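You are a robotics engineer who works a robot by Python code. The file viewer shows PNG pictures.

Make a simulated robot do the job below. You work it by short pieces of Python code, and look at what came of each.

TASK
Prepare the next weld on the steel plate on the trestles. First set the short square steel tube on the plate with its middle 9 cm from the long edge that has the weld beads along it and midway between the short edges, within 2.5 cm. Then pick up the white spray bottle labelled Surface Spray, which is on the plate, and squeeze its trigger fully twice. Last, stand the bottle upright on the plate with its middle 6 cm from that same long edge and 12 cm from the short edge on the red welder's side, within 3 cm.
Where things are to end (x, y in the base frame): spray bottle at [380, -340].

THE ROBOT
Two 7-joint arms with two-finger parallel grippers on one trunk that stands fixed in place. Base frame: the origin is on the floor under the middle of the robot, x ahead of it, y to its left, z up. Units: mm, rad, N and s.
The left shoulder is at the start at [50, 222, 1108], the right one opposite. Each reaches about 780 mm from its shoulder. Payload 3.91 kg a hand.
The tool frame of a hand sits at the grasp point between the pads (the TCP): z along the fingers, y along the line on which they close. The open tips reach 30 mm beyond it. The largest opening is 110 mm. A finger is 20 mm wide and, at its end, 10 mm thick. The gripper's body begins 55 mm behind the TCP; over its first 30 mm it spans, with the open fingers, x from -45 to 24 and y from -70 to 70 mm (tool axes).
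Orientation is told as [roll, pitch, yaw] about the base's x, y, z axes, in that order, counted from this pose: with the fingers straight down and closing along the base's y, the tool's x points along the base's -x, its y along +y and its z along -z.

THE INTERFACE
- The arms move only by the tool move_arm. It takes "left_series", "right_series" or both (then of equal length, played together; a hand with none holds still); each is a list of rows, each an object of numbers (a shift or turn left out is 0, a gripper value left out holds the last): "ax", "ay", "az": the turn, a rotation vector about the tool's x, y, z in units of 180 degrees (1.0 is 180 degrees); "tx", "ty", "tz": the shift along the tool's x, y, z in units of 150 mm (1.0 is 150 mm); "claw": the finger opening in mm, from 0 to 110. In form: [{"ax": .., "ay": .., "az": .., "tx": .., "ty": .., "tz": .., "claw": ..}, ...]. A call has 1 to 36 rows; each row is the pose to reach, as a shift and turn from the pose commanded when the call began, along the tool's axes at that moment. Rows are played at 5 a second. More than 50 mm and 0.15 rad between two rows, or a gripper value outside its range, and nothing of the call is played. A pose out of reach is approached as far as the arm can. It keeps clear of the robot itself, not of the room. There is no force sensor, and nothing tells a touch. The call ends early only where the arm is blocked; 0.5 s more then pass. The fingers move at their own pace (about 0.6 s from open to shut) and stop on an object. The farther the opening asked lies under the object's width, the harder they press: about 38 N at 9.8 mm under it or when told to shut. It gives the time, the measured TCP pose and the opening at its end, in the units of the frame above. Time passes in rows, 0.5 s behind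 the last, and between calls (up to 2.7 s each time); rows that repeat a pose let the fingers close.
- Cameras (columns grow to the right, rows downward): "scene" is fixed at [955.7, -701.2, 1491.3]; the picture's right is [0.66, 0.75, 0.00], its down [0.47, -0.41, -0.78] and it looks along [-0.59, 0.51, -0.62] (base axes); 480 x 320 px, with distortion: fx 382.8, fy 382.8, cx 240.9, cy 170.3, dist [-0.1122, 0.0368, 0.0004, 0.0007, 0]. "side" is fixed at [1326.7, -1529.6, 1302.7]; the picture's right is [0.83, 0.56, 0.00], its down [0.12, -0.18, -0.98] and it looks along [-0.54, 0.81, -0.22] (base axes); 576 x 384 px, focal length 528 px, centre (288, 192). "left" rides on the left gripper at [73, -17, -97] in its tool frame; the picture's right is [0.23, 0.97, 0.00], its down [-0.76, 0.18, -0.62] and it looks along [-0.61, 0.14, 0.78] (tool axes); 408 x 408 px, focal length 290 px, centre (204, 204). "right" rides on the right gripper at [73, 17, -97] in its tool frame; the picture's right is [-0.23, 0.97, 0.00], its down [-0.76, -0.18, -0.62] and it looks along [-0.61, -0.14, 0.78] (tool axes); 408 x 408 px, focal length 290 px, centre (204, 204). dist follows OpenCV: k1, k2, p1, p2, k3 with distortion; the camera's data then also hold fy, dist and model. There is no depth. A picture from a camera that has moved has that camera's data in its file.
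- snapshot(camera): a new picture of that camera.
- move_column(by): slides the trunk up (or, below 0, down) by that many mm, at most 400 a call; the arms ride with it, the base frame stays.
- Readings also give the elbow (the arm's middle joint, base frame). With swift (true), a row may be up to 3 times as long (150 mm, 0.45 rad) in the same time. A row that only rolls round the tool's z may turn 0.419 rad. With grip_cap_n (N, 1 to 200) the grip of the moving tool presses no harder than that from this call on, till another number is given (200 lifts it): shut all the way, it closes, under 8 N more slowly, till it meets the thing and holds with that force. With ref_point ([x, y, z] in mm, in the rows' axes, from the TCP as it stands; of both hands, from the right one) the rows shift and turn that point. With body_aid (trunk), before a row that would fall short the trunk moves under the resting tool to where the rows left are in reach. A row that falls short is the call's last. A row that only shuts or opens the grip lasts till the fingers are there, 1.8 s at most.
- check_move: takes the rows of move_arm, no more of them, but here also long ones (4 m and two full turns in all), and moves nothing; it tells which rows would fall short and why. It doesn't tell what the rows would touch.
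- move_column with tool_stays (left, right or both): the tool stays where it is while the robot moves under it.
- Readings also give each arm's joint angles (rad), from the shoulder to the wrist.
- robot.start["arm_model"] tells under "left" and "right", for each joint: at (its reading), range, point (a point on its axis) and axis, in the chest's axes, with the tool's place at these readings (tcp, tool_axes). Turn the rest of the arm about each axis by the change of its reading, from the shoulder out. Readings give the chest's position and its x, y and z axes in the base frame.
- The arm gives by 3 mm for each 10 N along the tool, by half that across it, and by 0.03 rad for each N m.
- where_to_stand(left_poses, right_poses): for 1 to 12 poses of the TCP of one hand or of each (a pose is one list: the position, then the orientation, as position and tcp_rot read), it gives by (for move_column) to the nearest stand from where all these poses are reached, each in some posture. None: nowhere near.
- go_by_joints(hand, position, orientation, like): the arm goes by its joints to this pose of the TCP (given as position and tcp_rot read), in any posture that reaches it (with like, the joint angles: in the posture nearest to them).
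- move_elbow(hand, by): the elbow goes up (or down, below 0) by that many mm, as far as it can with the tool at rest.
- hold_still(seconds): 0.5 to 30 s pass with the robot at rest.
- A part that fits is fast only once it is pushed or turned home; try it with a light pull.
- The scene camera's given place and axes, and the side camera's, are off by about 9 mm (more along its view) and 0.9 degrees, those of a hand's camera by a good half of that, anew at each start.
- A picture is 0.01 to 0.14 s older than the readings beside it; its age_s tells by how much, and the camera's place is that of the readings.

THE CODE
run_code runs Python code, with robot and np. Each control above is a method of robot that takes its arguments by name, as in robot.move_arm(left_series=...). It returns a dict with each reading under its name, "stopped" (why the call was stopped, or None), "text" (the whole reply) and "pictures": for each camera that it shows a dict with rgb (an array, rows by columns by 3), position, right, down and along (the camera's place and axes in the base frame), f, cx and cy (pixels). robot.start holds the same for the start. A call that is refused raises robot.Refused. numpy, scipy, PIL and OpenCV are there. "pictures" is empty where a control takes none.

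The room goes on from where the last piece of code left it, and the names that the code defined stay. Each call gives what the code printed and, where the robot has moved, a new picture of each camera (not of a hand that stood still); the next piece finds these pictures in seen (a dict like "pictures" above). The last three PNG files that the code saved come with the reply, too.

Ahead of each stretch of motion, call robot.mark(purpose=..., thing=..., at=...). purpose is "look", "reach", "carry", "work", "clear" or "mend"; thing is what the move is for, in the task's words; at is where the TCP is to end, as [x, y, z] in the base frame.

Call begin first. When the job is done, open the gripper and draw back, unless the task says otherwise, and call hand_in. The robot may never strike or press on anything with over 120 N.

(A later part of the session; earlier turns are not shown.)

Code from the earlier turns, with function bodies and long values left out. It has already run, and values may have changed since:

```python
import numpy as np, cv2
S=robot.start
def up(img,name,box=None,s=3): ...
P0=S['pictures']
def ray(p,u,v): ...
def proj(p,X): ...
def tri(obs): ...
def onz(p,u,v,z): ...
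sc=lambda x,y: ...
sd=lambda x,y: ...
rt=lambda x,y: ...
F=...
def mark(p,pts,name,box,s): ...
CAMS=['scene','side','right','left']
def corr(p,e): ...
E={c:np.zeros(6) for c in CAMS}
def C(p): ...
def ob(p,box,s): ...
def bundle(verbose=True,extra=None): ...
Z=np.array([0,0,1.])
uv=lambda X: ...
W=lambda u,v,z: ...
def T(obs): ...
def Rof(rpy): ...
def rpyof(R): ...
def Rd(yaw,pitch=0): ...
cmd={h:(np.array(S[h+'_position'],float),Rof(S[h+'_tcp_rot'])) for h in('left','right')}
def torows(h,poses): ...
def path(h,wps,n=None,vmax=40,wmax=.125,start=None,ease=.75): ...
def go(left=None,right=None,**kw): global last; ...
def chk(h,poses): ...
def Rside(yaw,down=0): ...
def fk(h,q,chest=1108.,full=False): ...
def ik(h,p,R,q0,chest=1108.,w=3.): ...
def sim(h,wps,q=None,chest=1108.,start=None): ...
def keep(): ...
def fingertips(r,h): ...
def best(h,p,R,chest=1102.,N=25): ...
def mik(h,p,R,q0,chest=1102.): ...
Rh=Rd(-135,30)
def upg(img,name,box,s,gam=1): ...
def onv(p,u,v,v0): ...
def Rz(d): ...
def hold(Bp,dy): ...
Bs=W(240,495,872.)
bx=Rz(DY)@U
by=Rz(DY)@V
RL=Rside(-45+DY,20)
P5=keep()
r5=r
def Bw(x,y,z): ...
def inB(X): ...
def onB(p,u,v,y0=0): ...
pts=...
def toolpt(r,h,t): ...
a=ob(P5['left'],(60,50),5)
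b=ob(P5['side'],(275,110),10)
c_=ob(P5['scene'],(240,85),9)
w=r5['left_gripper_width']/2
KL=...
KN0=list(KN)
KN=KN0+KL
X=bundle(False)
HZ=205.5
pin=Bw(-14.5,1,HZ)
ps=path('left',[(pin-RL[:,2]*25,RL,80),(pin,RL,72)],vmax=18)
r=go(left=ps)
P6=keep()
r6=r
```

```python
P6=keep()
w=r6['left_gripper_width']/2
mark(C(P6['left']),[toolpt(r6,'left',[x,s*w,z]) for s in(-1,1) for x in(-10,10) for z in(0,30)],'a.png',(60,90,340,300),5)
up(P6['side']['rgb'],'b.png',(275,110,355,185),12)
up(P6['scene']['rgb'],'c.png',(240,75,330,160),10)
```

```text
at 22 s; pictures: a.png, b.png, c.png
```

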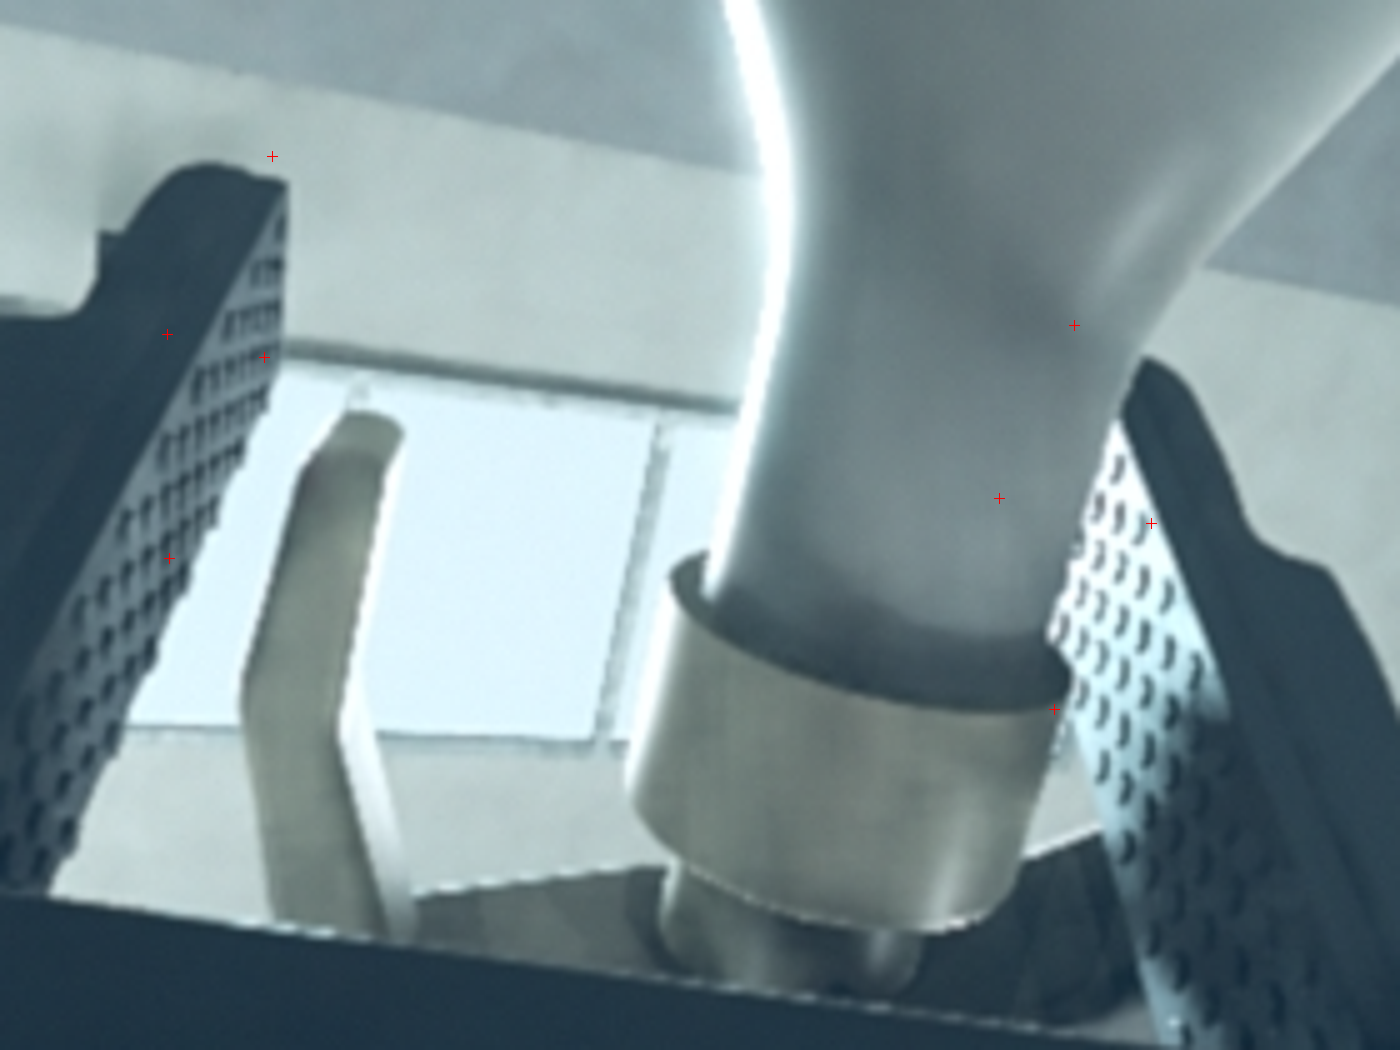

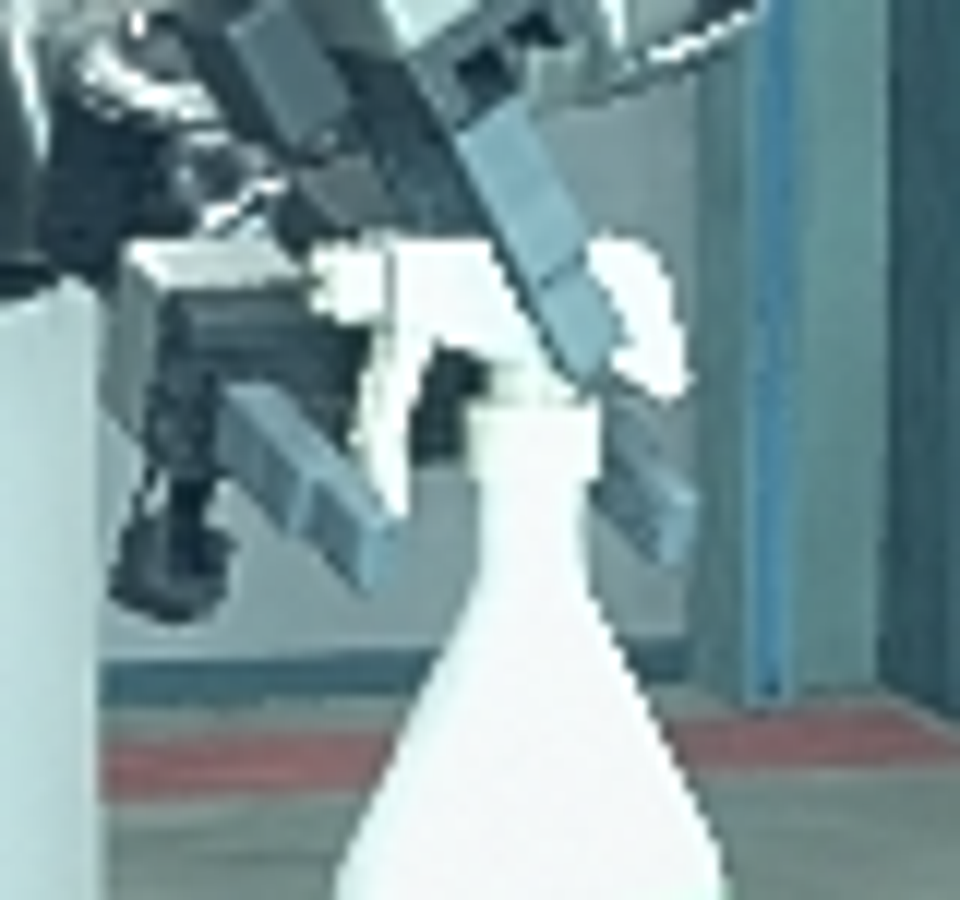

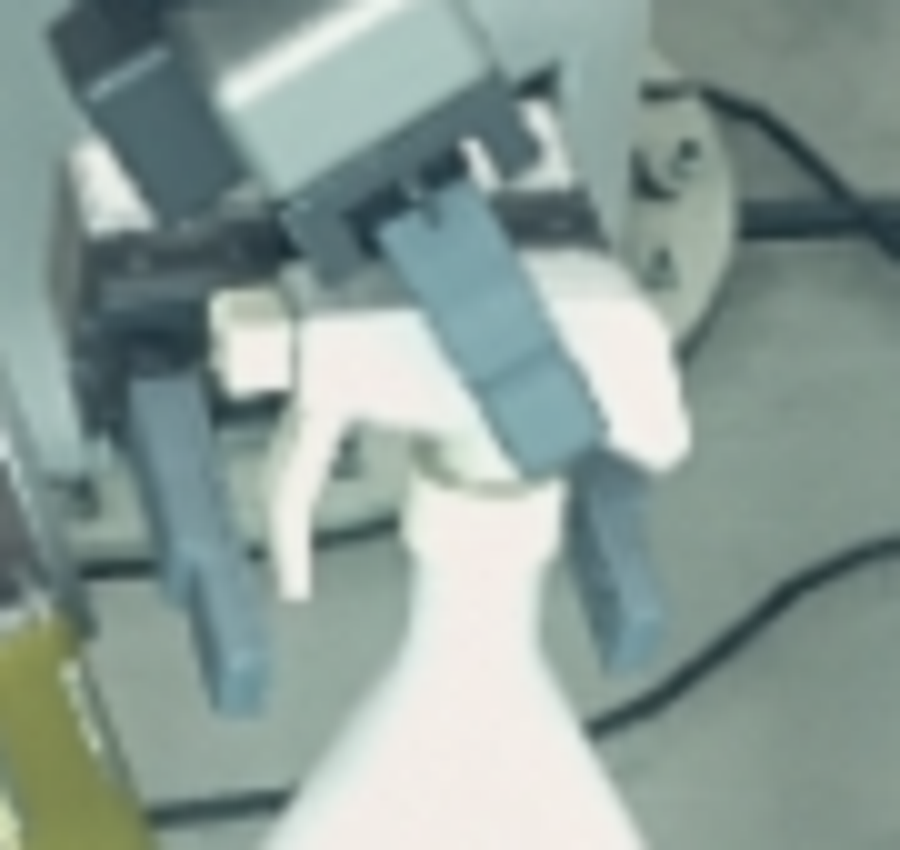

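```python
def toolfromcam(p,h):
    Rc=np.array([p['right'],p['down'],p['along']]).T
    Rc0=np.array([P0[h]['right'],P0[h]['down'],P0[h]['along']]).T; Rt0=Rof(S[h+'_tcp_rot'])
    Rt_=Rc@np.linalg.inv(Rt0.T@Rc0); off=Rt0.T@(P0[h]['position']-np.array(S[h+'_position']))
    return p['position']-Rt_@off,Rt_
for PP,rr in((P5,r5),(P6,r6)):
    p,R=toolfromcam(PP['left'],'left'); print(inB(p),inB(np.array(rr['left_position'])))
a=ob(P5['left'],(60,50),5); a6=ob(P6['left'],(60,90),5)
p,R=toolfromcam(P5['left'],'left'); w=45.9
KL=[(p+R@[10,-w,30],a(172,360)),(p+R@[-10,-w,30],a(170,545)),(p+R@[10,w,30],a(1187,572)),(p+R@[-10,w,30],a(1112,725))]
KN=KN0+KL
F['trig2'].append(a6(368,428)); F['collar2'].append(a6(845,745))
X=bundle(False); print({c:(E[c][:3].round(1),np.degrees(E[c][3:]).round(2)) for c in CAMS})
for k in ['trig2','collar2','noz2']: print(k,inB(X[k]),[(proj(C(p),X[k])-[u,v]).round(1).tolist() for p,u,v in F[k]])
y0=inB(X['collar2'])[1]
for nm,q in dict(tipF=(335,425),tipB=(403,435),knee=(243,695),cFb=(670,575),cBb=(1072,675),cFt=(626,780),cBt=(1012,895)).items(): print(nm,onB(*a6(*q),y0))
```

```text
[-16.5 -73.9 231.9] [-15.9 -73.  233.4]
[-13.4   0.6 205.1] [-14.6   1.5 205.1]
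{'scene': (array([  2. ,  -8.6, -11.7]), array([-0.03,  0.5 , -0.08])), 'side': (array([-1.5, -0.6, -0.2]), array([-0.08, -0.46,  0.45])), 'right': (array([-2.1,  6.6,  8.4]), array([-0.05,  0.39,  0.04])), 'left': (array([ 1.3, -1. , 10.6]), array([-0.25,  1.4 ,  0.7 ]))}
trig2 [-39.2   4.9 200.1] [[2.7, 0.0], [0.9, 0.0], [1.0, -0.0], [-1.3, -0.0]]
collar2 [  0.6  -3.9 215.9] [[1.0, 0.4], [-0.9, -0.4], [-0.3, -2.0], [-0.4, -0.5]]
noz2 [-5.180e+01  1.000e-01  2.571e+02] [[0.1, 0.3], [0.3, 0.7], [-0.5, 0.5]]
tipF [-40.2  -3.9 198. ]
tipB [-35.6  -3.9 197.8]
knee [-44.2  -3.9 219.1]
cFb [-15.3  -3.9 204.8]
cBb [ 17.   -3.9 207.5]
cFt [-15.4  -3.9 221.6]
cBt [ 17.7  -3.9 227.1]
at 22 s; pictures: none, as the robot has not moved
```

```python
def L(x,c): return (Bw(x,1,HZ),RL,c)
robot.mark(purpose='work',thing='spray bottle trigger',at=[float(x) for x in L(-6.5,0)[0]])
r=go(left=[L(-14,62),L(-11.5,54),L(-8.5,46),L(-6.5,38),L(-6.5,30),L(-6.5,30)])
r7=r
```

```text
left err [ 0.2 -1.1 -0.3] [ 0.6 -0.1  0.1]
time_s: 24.0
left_position: [517.5, -187.5, 1077.2]
left_tcp_rot: [0.028, -1.218, -0.548]
left_gripper_width: 52.2
left_joint angles: [1.873, -0.063, -1.749, 1.531, -2.52, 0.997, -1.597]
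left_elbow: [332.4, 184.3, 1186.7]
right_position: [518.0, -184.6, 1134.7]
right_tcp_rot: [-0.002, 0.521, -2.105]
right_gripper_width: 23.9
right_joint angles: [-0.768, 2.417, 0.995, 1.447, -0.763, 1.194, -0.497]
right_elbow: [219.7, -405.4, 1266.2]
left joints allow a turn about the tool's z of: [2.094, -5.061]
trunk travel left (down, up): [-345.0, 138.0]
chest position: [0.8, -0.1, 1103.1]
chest axes: [[1.0, 0.0, -0.0007], [0.0, 1.0, 0.0002], [0.0007, -0.0002, 1.0]]
at 24 s; pictures: scene, left, side
```

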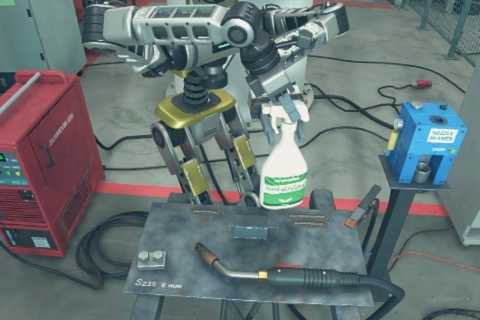

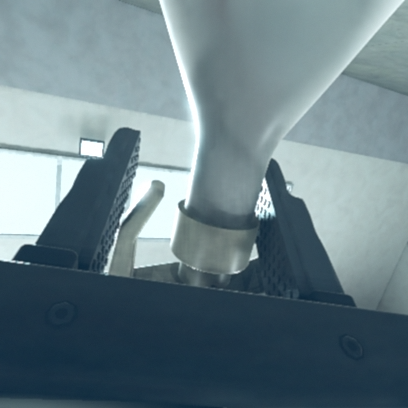

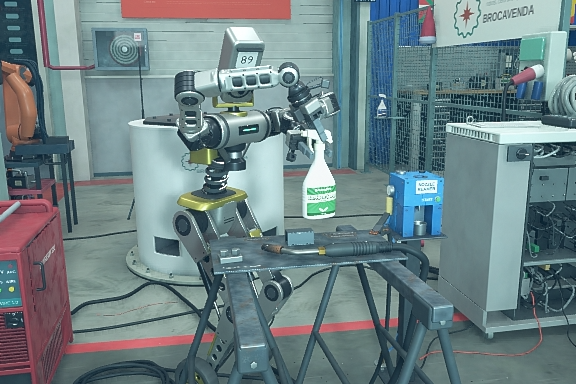

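```python
P7=keep()
up(P7['left']['rgb'],'a.png',(60,90,340,300),5)
up(P7['side']['rgb'],'b.png',(275,110,365,230),9)
up(P7['scene']['rgb'],'c.png',(240,75,330,160),10)
```

```text
at 24 s; pictures: a.png, b.png, c.png
```

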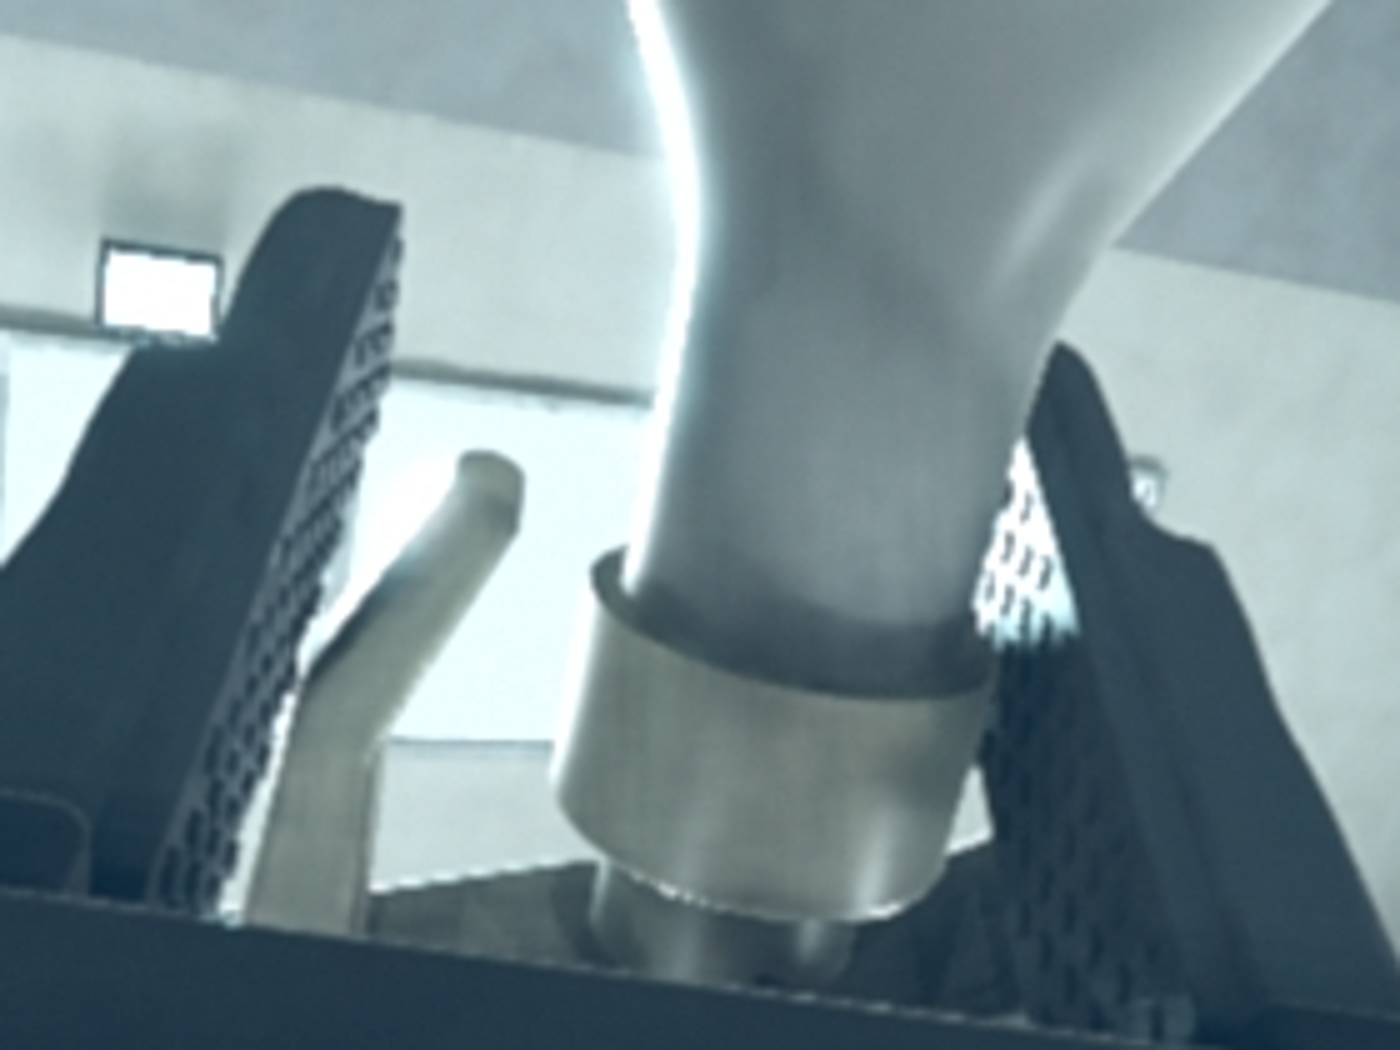

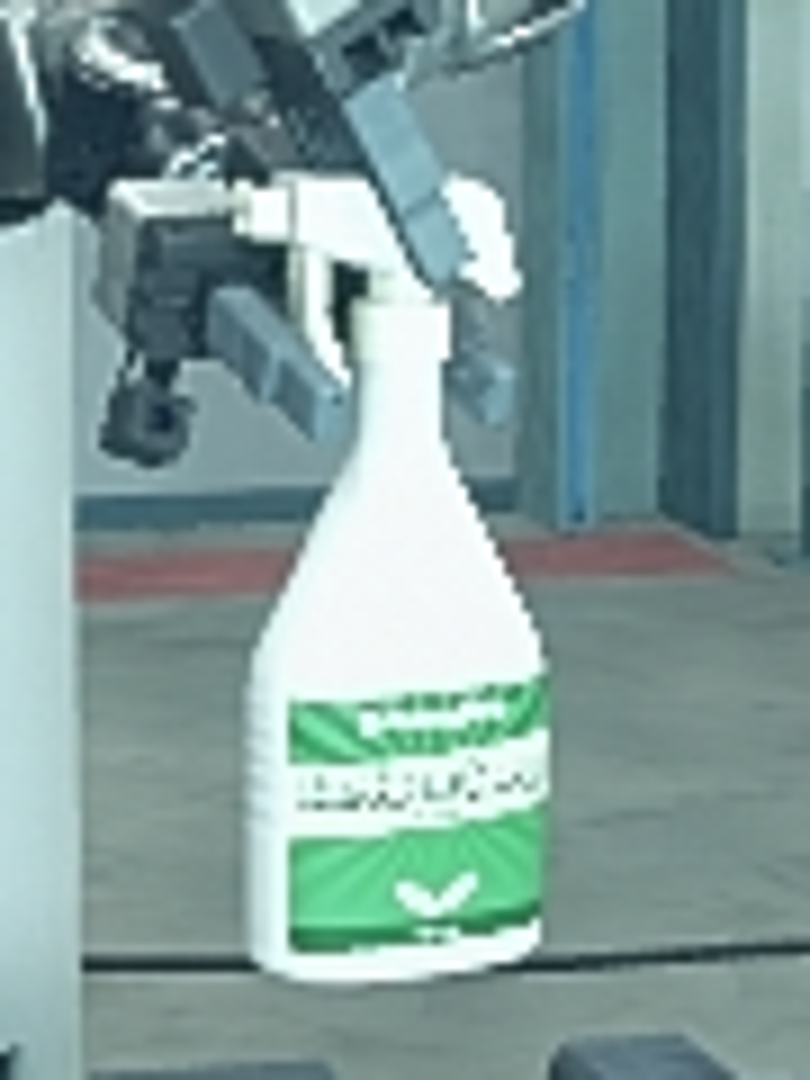

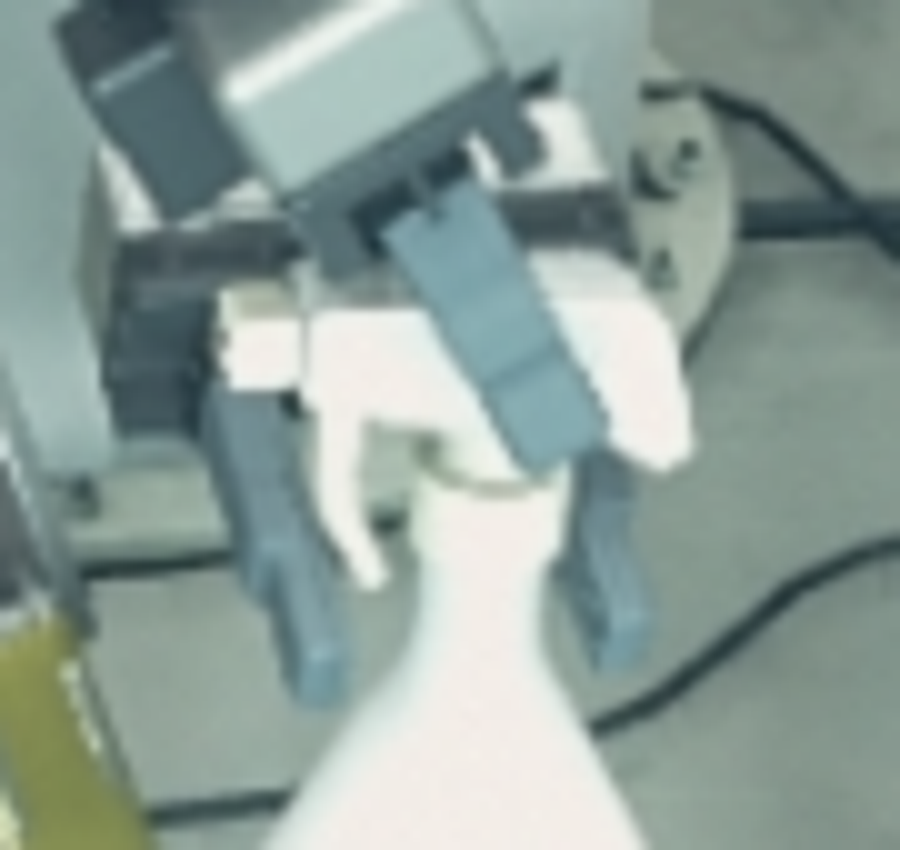

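```python
r=go(left=[L(-8.3,46.5),L(-8.3,46.5)]); r8=r
pp=robot.snapshot(camera='left')['pictures']['left']; pp['name']='left'; P8={'left':pp}
up(pp['rgb'],'a.png',(60,90,340,300),5)
```

```text
left err [-0.2 -4.   0.4] [ 0.5 -0.1  0.4]
time_s: 24.8
left_position: [516.2, -192.0, 1077.9]
left_tcp_rot: [0.022, -1.219, -0.538]
left_gripper_width: 52.6
left_joint angles: [1.873, -0.068, -1.747, 1.527, -2.524, 1.002, -1.592]
left_elbow: [334.7, 183.0, 1185.4]
right_position: [517.1, -184.1, 1135.0]
right_tcp_rot: [0.001, 0.52, -2.102]
right_gripper_width: 23.9
right_joint angles: [-0.766, 2.416, 0.995, 1.445, -0.764, 1.199, -0.503]
right_elbow: [219.7, -405.4, 1266.2]
left joints allow a turn about the tool's z of: [2.094, -5.061]
trunk travel left (down, up): [-345.0, 138.0]
chest position: [0.8, -0.1, 1103.1]
chest axes: [[1.0, 0.0, -0.0007], [0.0, 1.0, 0.0003], [0.0007, -0.0003, 1.0]]
at 25 s; pictures: scene, side, a.png
```

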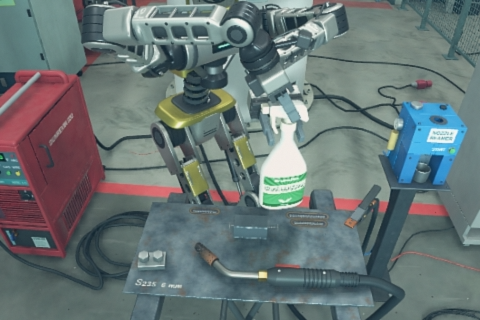

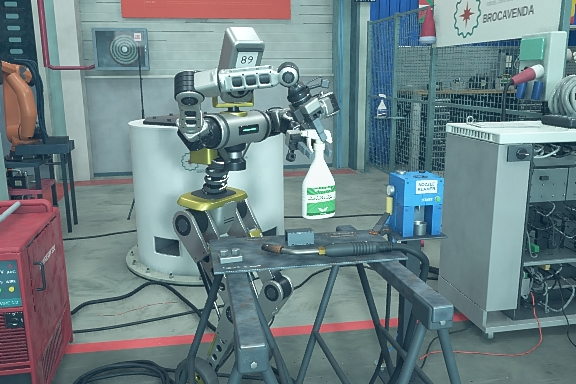

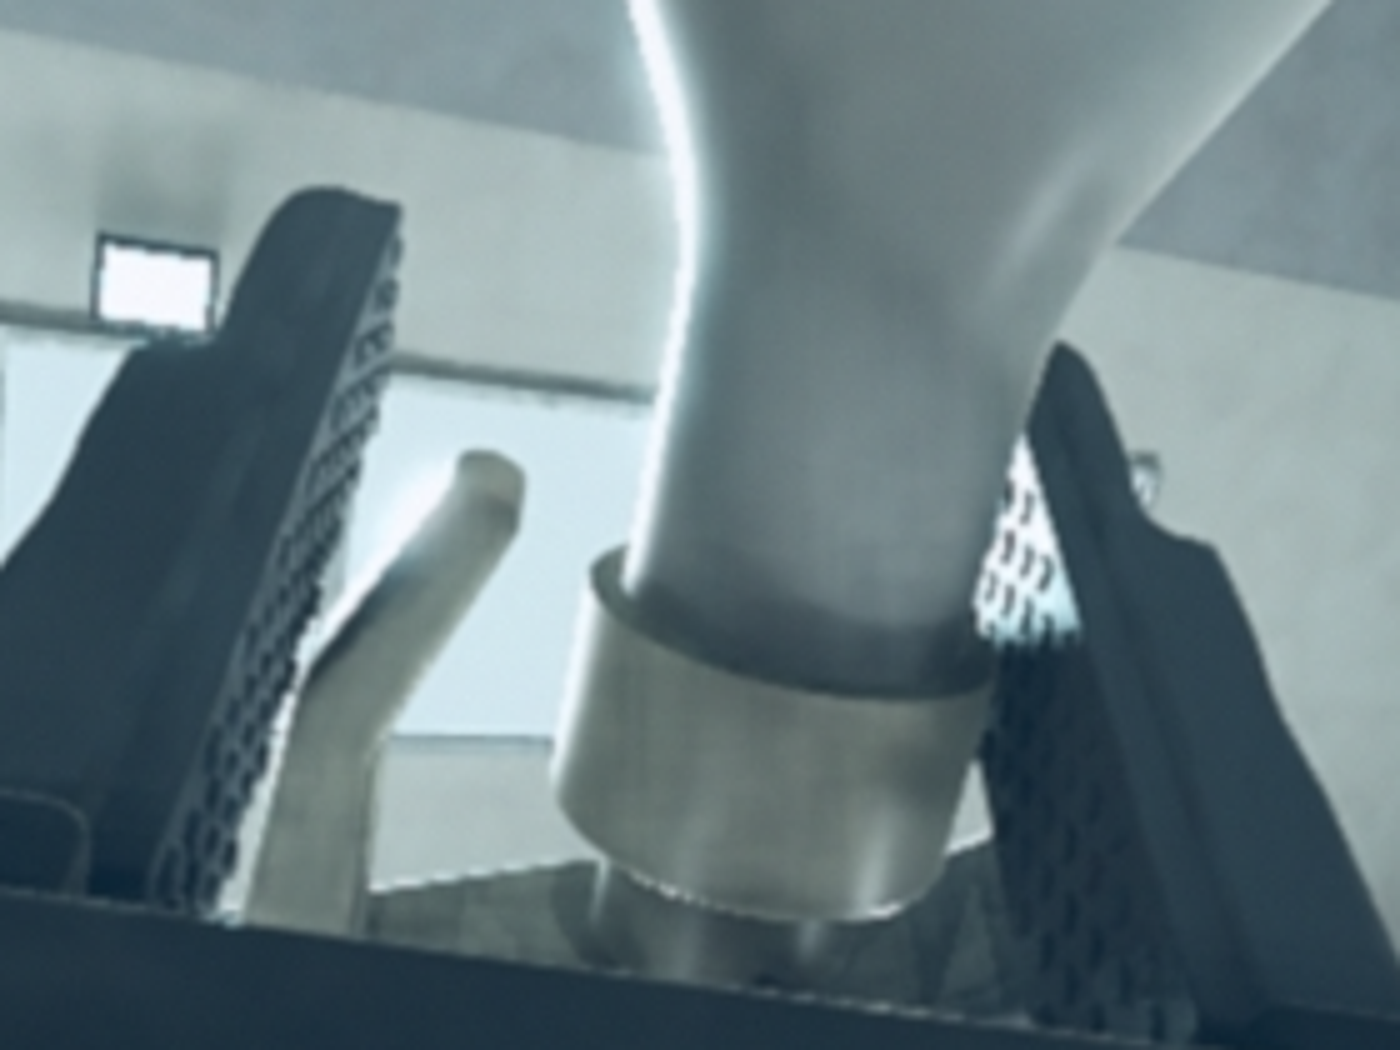

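```python
r=go(left=[L(-10.5,56),L(-13,64),L(-14,69)]); r9=r
pp=robot.snapshot(camera='left')['pictures']['left']; pp['name']='left'; P9={'left':pp}
up(pp['rgb'],'a.png',(60,90,340,300),5)
```

```text
left err [ 0.8 -2.1  0.2] [-0.2  0.2  0. ]
time_s: 25.7
left_position: [514.4, -195.0, 1077.7]
left_tcp_rot: [-0.014, -1.22, -0.51]
left_gripper_width: 69.0
left_joint angles: [1.869, -0.077, -1.742, 1.524, -2.522, 1.002, -1.585]
left_elbow: [334.2, 180.4, 1184.7]
right_position: [517.7, -185.9, 1135.2]
right_tcp_rot: [0.001, 0.528, -2.093]
right_gripper_width: 23.9
right_joint angles: [-0.768, 2.41, 0.998, 1.449, -0.763, 1.197, -0.513]
right_elbow: [219.1, -409.6, 1261.9]
left joints allow a turn about the tool's z of: [1.92, -5.061]
trunk travel left (down, up): [-345.0, 138.0]
chest position: [0.7, -0.1, 1103.1]
chest axes: [[1.0, 0.0, -0.0006], [0.0, 1.0, 0.0003], [0.0006, -0.0003, 1.0]]
at 26 s; pictures: scene, left, side, a.png
```

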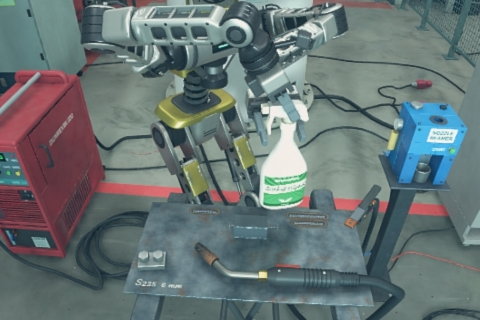

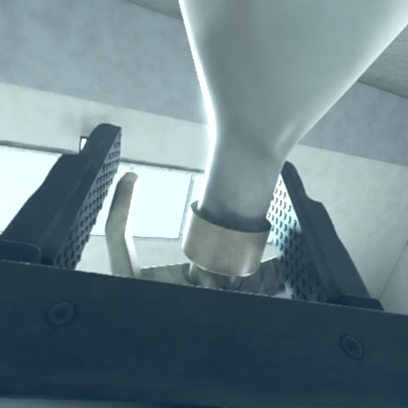

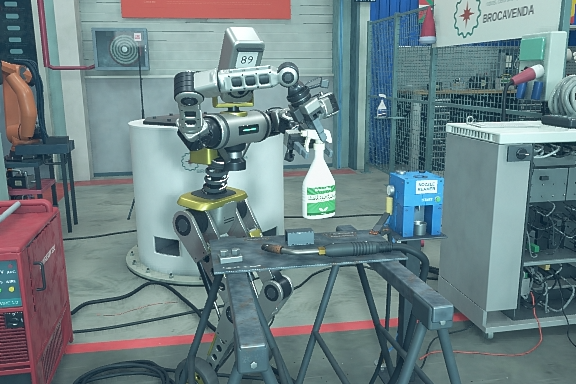

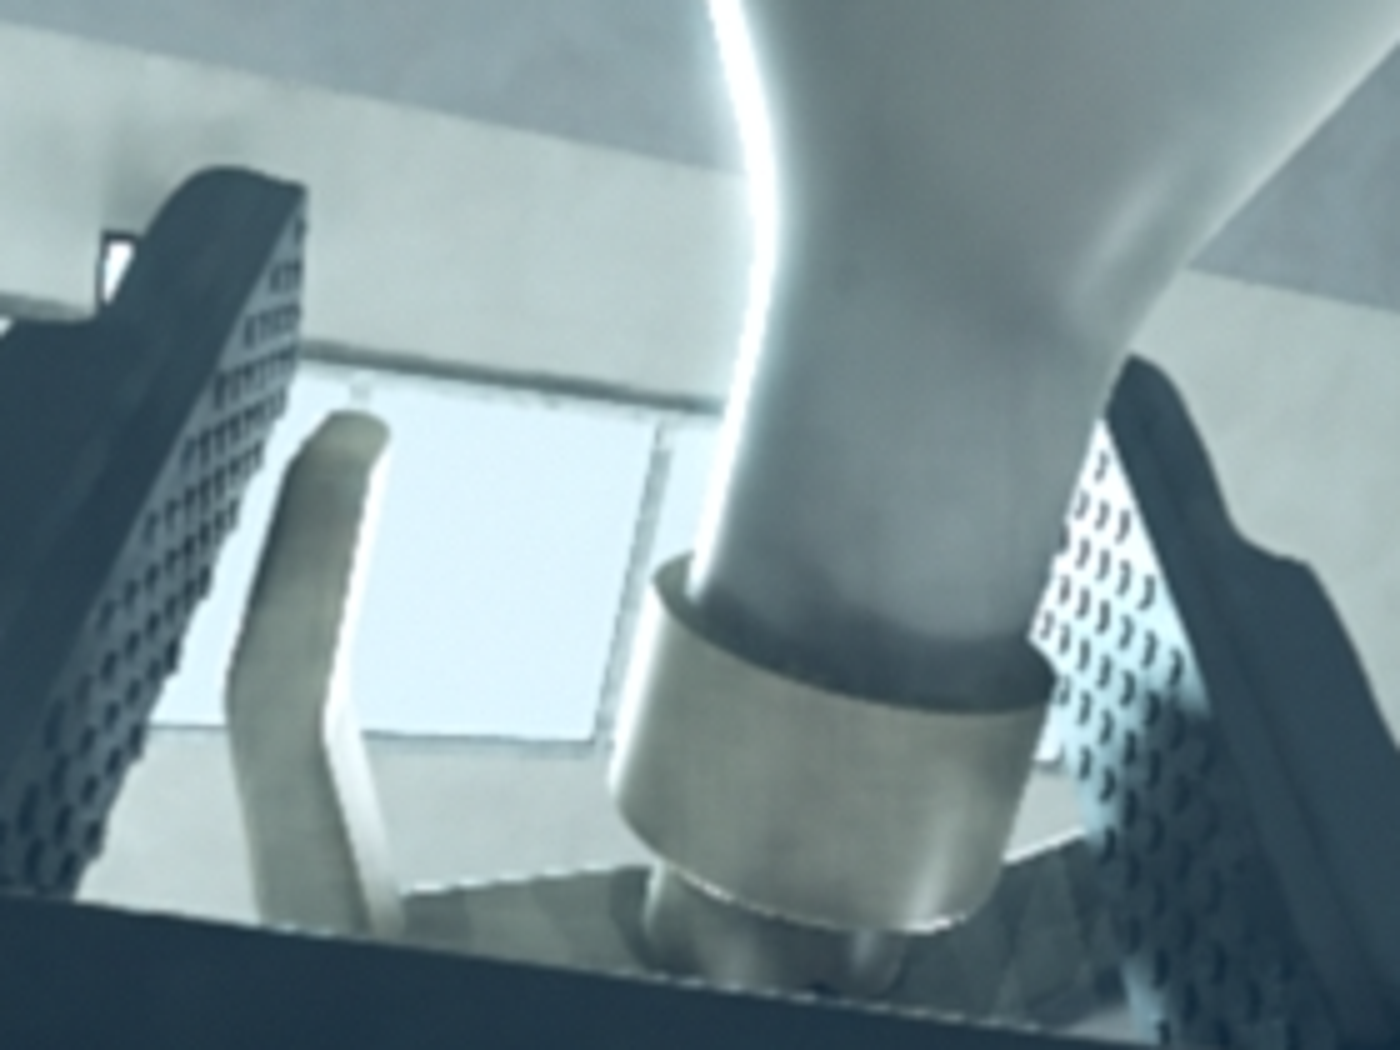

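```python
robot.mark(purpose='work',thing='spray bottle trigger',at=[float(x) for x in L(-8.8,0)[0]])
r=go(left=[L(-13.5,62),L(-11,53),L(-9,44),L(-8.8,32),L(-8.8,32)]); r10=r
pp=robot.snapshot(camera='left')['pictures']['left']; pp['name']='left'; P10={'left':pp}
up(pp['rgb'],'a.png',(60,90,340,300),5)
```

```text
left err [ 0.3 -1.   0.9] [0.4 0.2 0.5]
time_s: 27.1
left_position: [516.5, -189.4, 1078.4]
left_tcp_rot: [0.011, -1.215, -0.526]
left_gripper_width: 52.6
left_joint angles: [1.873, -0.068, -1.745, 1.525, -2.517, 1.0, -1.593]
left_elbow: [334.2, 182.3, 1188.4]
right_position: [517.9, -185.8, 1135.6]
right_tcp_rot: [-0.004, 0.522, -2.095]
right_gripper_width: 23.9
right_joint angles: [-0.768, 2.414, 0.998, 1.445, -0.761, 1.199, -0.51]
right_elbow: [219.1, -409.6, 1261.9]
left joints allow a turn about the tool's z of: [2.094, -5.061]
trunk travel left (down, up): [-345.0, 138.0]
chest position: [0.8, -0.2, 1103.1]
chest axes: [[1.0, 0.0, -0.0007], [0.0, 1.0, 0.0004], [0.0007, -0.0004, 1.0]]
at 27 s; pictures: scene, left, side, a.png
```

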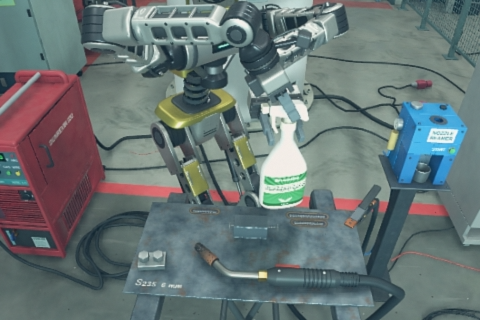

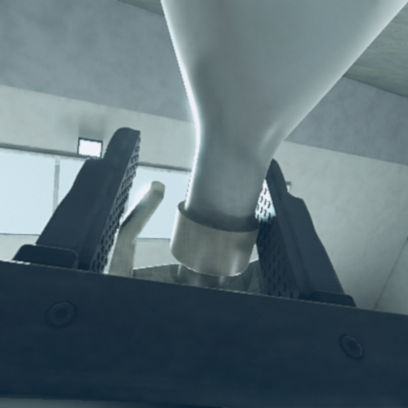

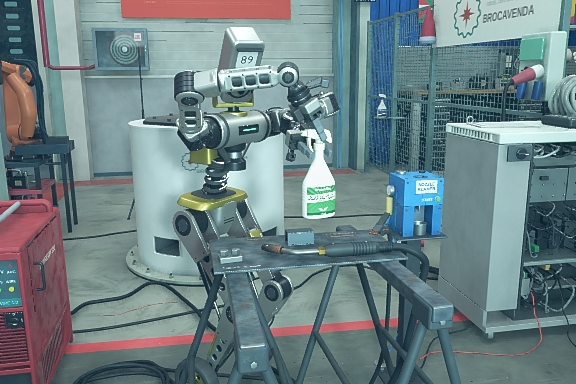

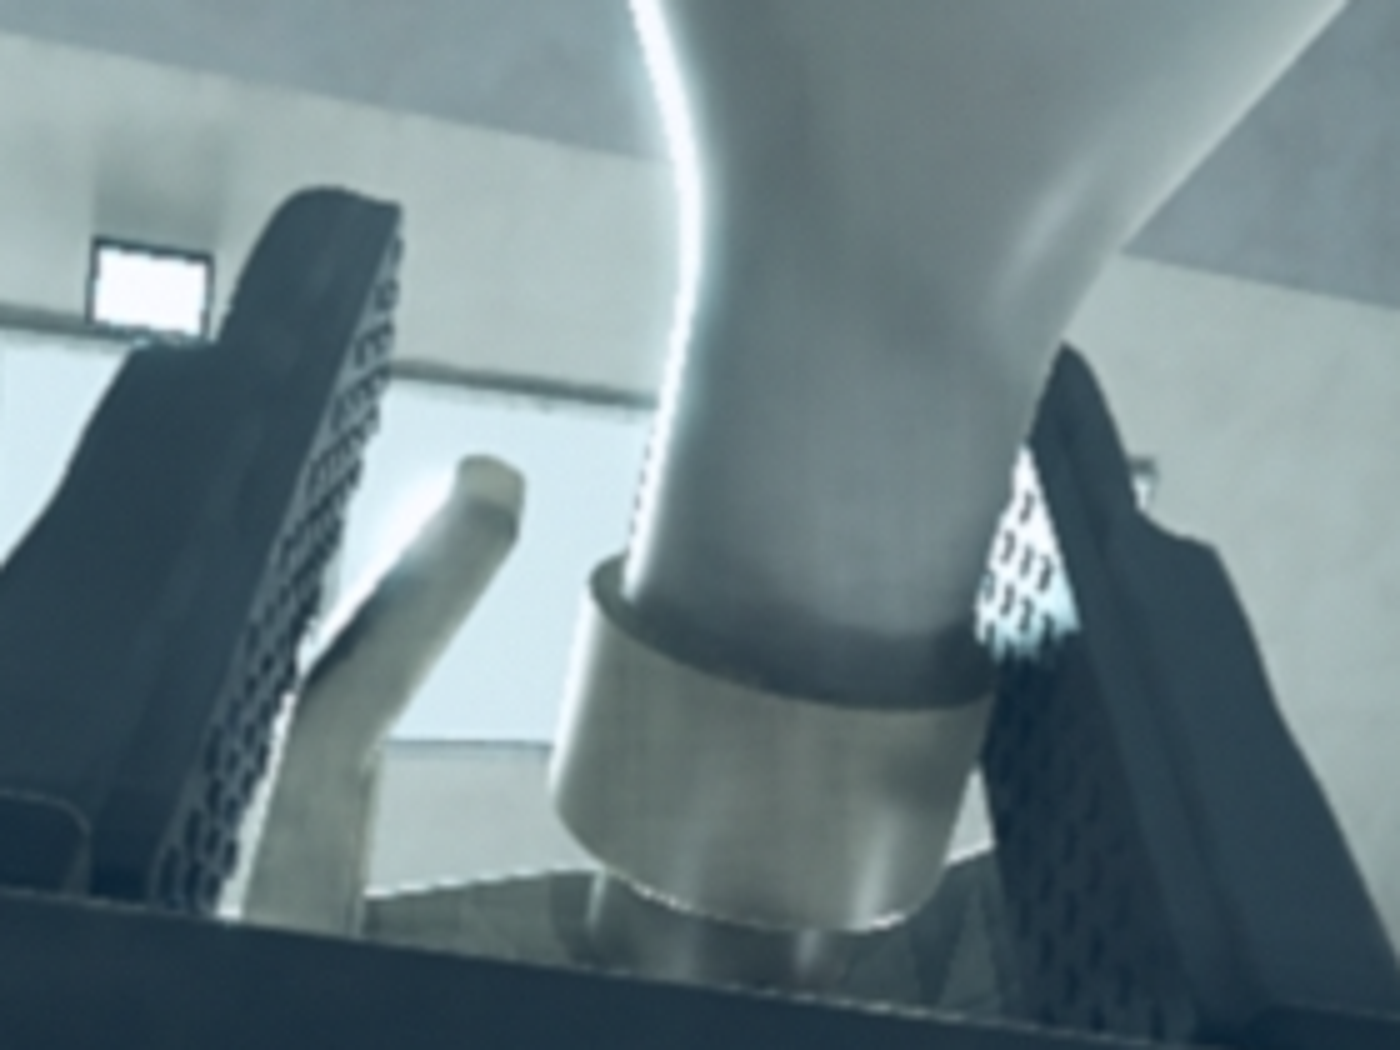

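```python
Bt=W(27,511,805.7)
lend=np.array([400,-10,1130.])
pl0=[L(-11,57),L(-13.5,68),L(-14.5,78)]
out=Bw(-14.5,1,HZ)-RL[:,2]*75
pl1=path('left',[(out,RL,88),(lend,RL,110)],start=pl0[-1],vmax=26)
pr1=path('right',[hold(W(150,503,877),9),hold(W(60,510,866),2),hold(W(29,511,835),0),hold(Bt+6*Z,0)],vmax=24,ease=.85)+[hold(Bt+2*Z,0),hold(Bt,0)]
k=5
plA=pl0+pl1[:k]
print(len(pl1),len(pr1),[inB(p[0]).tolist() for p in pl1[:k+1]])
allL=pl0+pl1; allR=[(cmd['right'][0],cmd['right'][1],None)]*(3+k)+pr1
n=max(len(allL),len(allR)); allL+= [allL[-1]]*(n-len(allL))
c=robot.check_move(left_series=torows('left',allL),right_series=torows('right',allR)); print(n,c['text'])
if 'every row' in c['text']:
    robot.mark(purpose='carry',thing='spray bottle',at=[float(x) for x in pr1[-1][0]])
    r=go(left=allL,right=allR)
```

```text
12 15 [[-16.0, -7.3, 208.8], [-17.9, -21.4, 214.4], [-18.6, -39.8, 221.5], [-16.5, -60.8, 228.6], [-10.3, -82.8, 234.8], [-0.4, -104.9, 240.8]]
23 every row is in reach
left err [-0.5 -2.7  0.2] [-0.2  0.1  0. ]
right err [ 0.6 -0.3  0.6] [0.1 0.1 0.2]
time_s: 32.2
left_position: [399.5, -12.7, 1130.2]
left_tcp_rot: [-0.01, -1.222, -0.514]
left_gripper_width: 109.9
left_joint angles: [2.056, 0.555, -1.607, 2.36, -2.368, 1.216, -1.553]
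left_elbow: [283.9, 361.3, 1221.8]
right_position: [377.8, -346.1, 1069.8]
right_tcp_rot: [-0.003, 0.524, -2.355]
right_gripper_width: 23.9
right_joint angles: [-0.316, 1.583, 0.778, 2.005, -1.201, 1.48, -0.278]
right_elbow: [70.8, -519.1, 1116.5]
left joints allow a turn about the tool's z of: [2.443, -5.585]
right joints allow a turn about the tool's z of: [3.142, -2.618]
trunk travel left (down, up): [-345.0, 138.0]
chest position: [0.0, -0.5, 1101.9]
chest axes: [[1.0, 0.0, -0.0004], [0.0, 1.0, 0.0003], [0.0004, -0.0003, 1.0]]
at 32 s; pictures: scene, right, left, side
```

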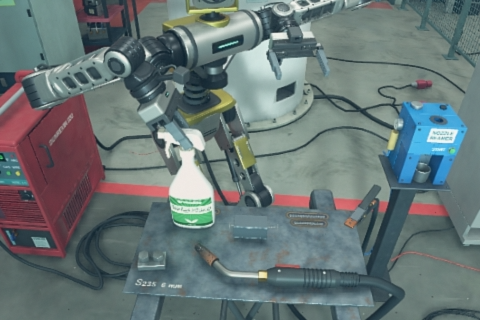

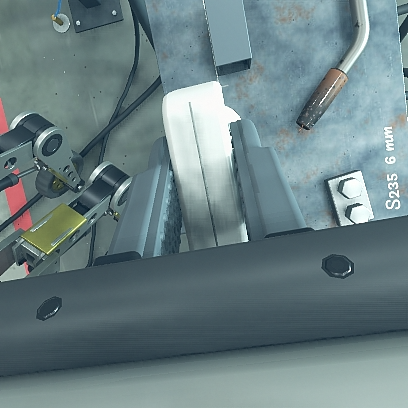

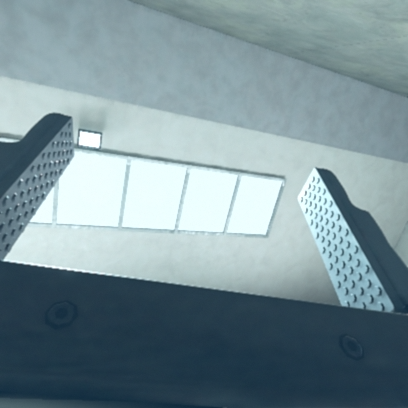

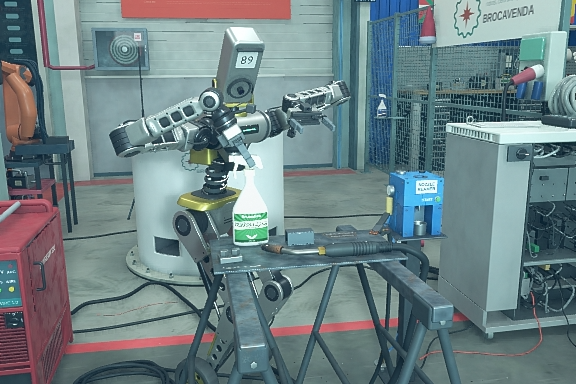

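```python
h0=cmd['right'][0].copy(); e1=h0-Rh[:,2]*70; e2=e1+W(-45,0,45)
robot.mark(purpose='clear',thing='spray bottle',at=[float(x) for x in e2])
ps=[(h0,Rh,34),(h0,Rh,56)]
ps+=path('right',[(e1,Rh,90),(e2,Rh,110)],start=ps[-1],vmax=24)
c=robot.check_move(right_series=torows('right',ps)); print(c['text'])
if 'every row' in c['text']: r=go(right=ps)
```

```text
every row is in reach
right err [-0.1 -1.7 -1.7] [ 0.1 -0.4  0.1]
time_s: 34.9
left_position: [399.2, -12.5, 1130.3]
left_tcp_rot: [-0.01, -1.222, -0.514]
left_gripper_width: 109.9
left_joint angles: [2.056, 0.555, -1.607, 2.36, -2.368, 1.216, -1.553]
left_elbow: [283.9, 361.3, 1221.8]
right_position: [320.6, -404.1, 1173.1]
right_tcp_rot: [0.004, 0.529, -2.352]
right_gripper_width: 108.0
right_joint angles: [-0.087, 1.6, 0.935, 1.785, -1.068, 1.89, -0.314]
right_elbow: [65.7, -518.4, 1126.2]
right joints allow a turn about the tool's z of: [3.316, -2.618]
trunk travel left (down, up): [-345.0, 138.0]
chest position: [-0.3, -0.3, 1101.9]
chest axes: [[1.0, 0.0, 0.0], [0.0, 1.0, 0.0], [0.0, 0.0, 1.0]]
at 35 s; pictures: scene, right, side
```

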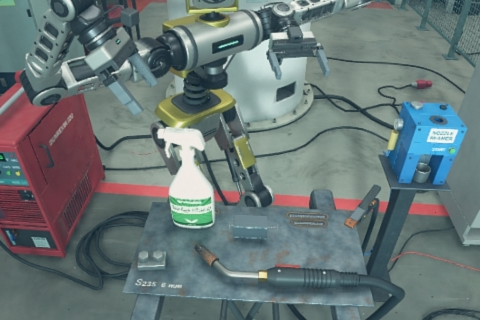

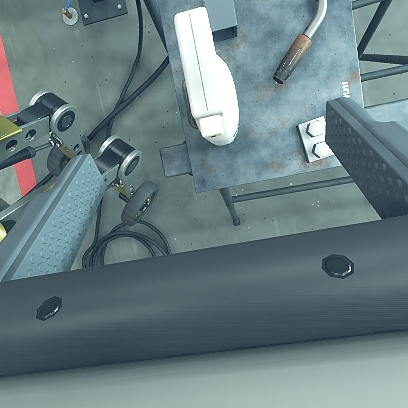

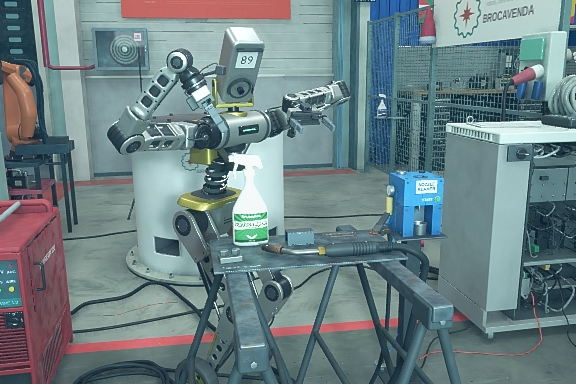

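```python
PF=keep()
pts=[Bt+W(s*52,0,0) for s in(-1,1)]+[Bt+W(0,28,0),Bt+W(-41,0,200),Bt+W(-58,0,260)]+[W(169.5+a_*40,541+b_*20,846) for a_ in(-1,1) for b_ in(-1,1)]
mark(C(PF['scene']),pts,'a.png',(115,110,385,315),5)
mark(C(PF['side']),pts,'b.png',(200,130,420,285),6)
mark(C(PF['right']),pts,'c.png',(0,0,408,408),3)
print(np.round(Bt),np.round(W(169.5,541,826)))
```

```text
[ 380. -342.  806.] [ 502. -263.  826.]
at 35 s; pictures: a.png, b.png, c.png
```

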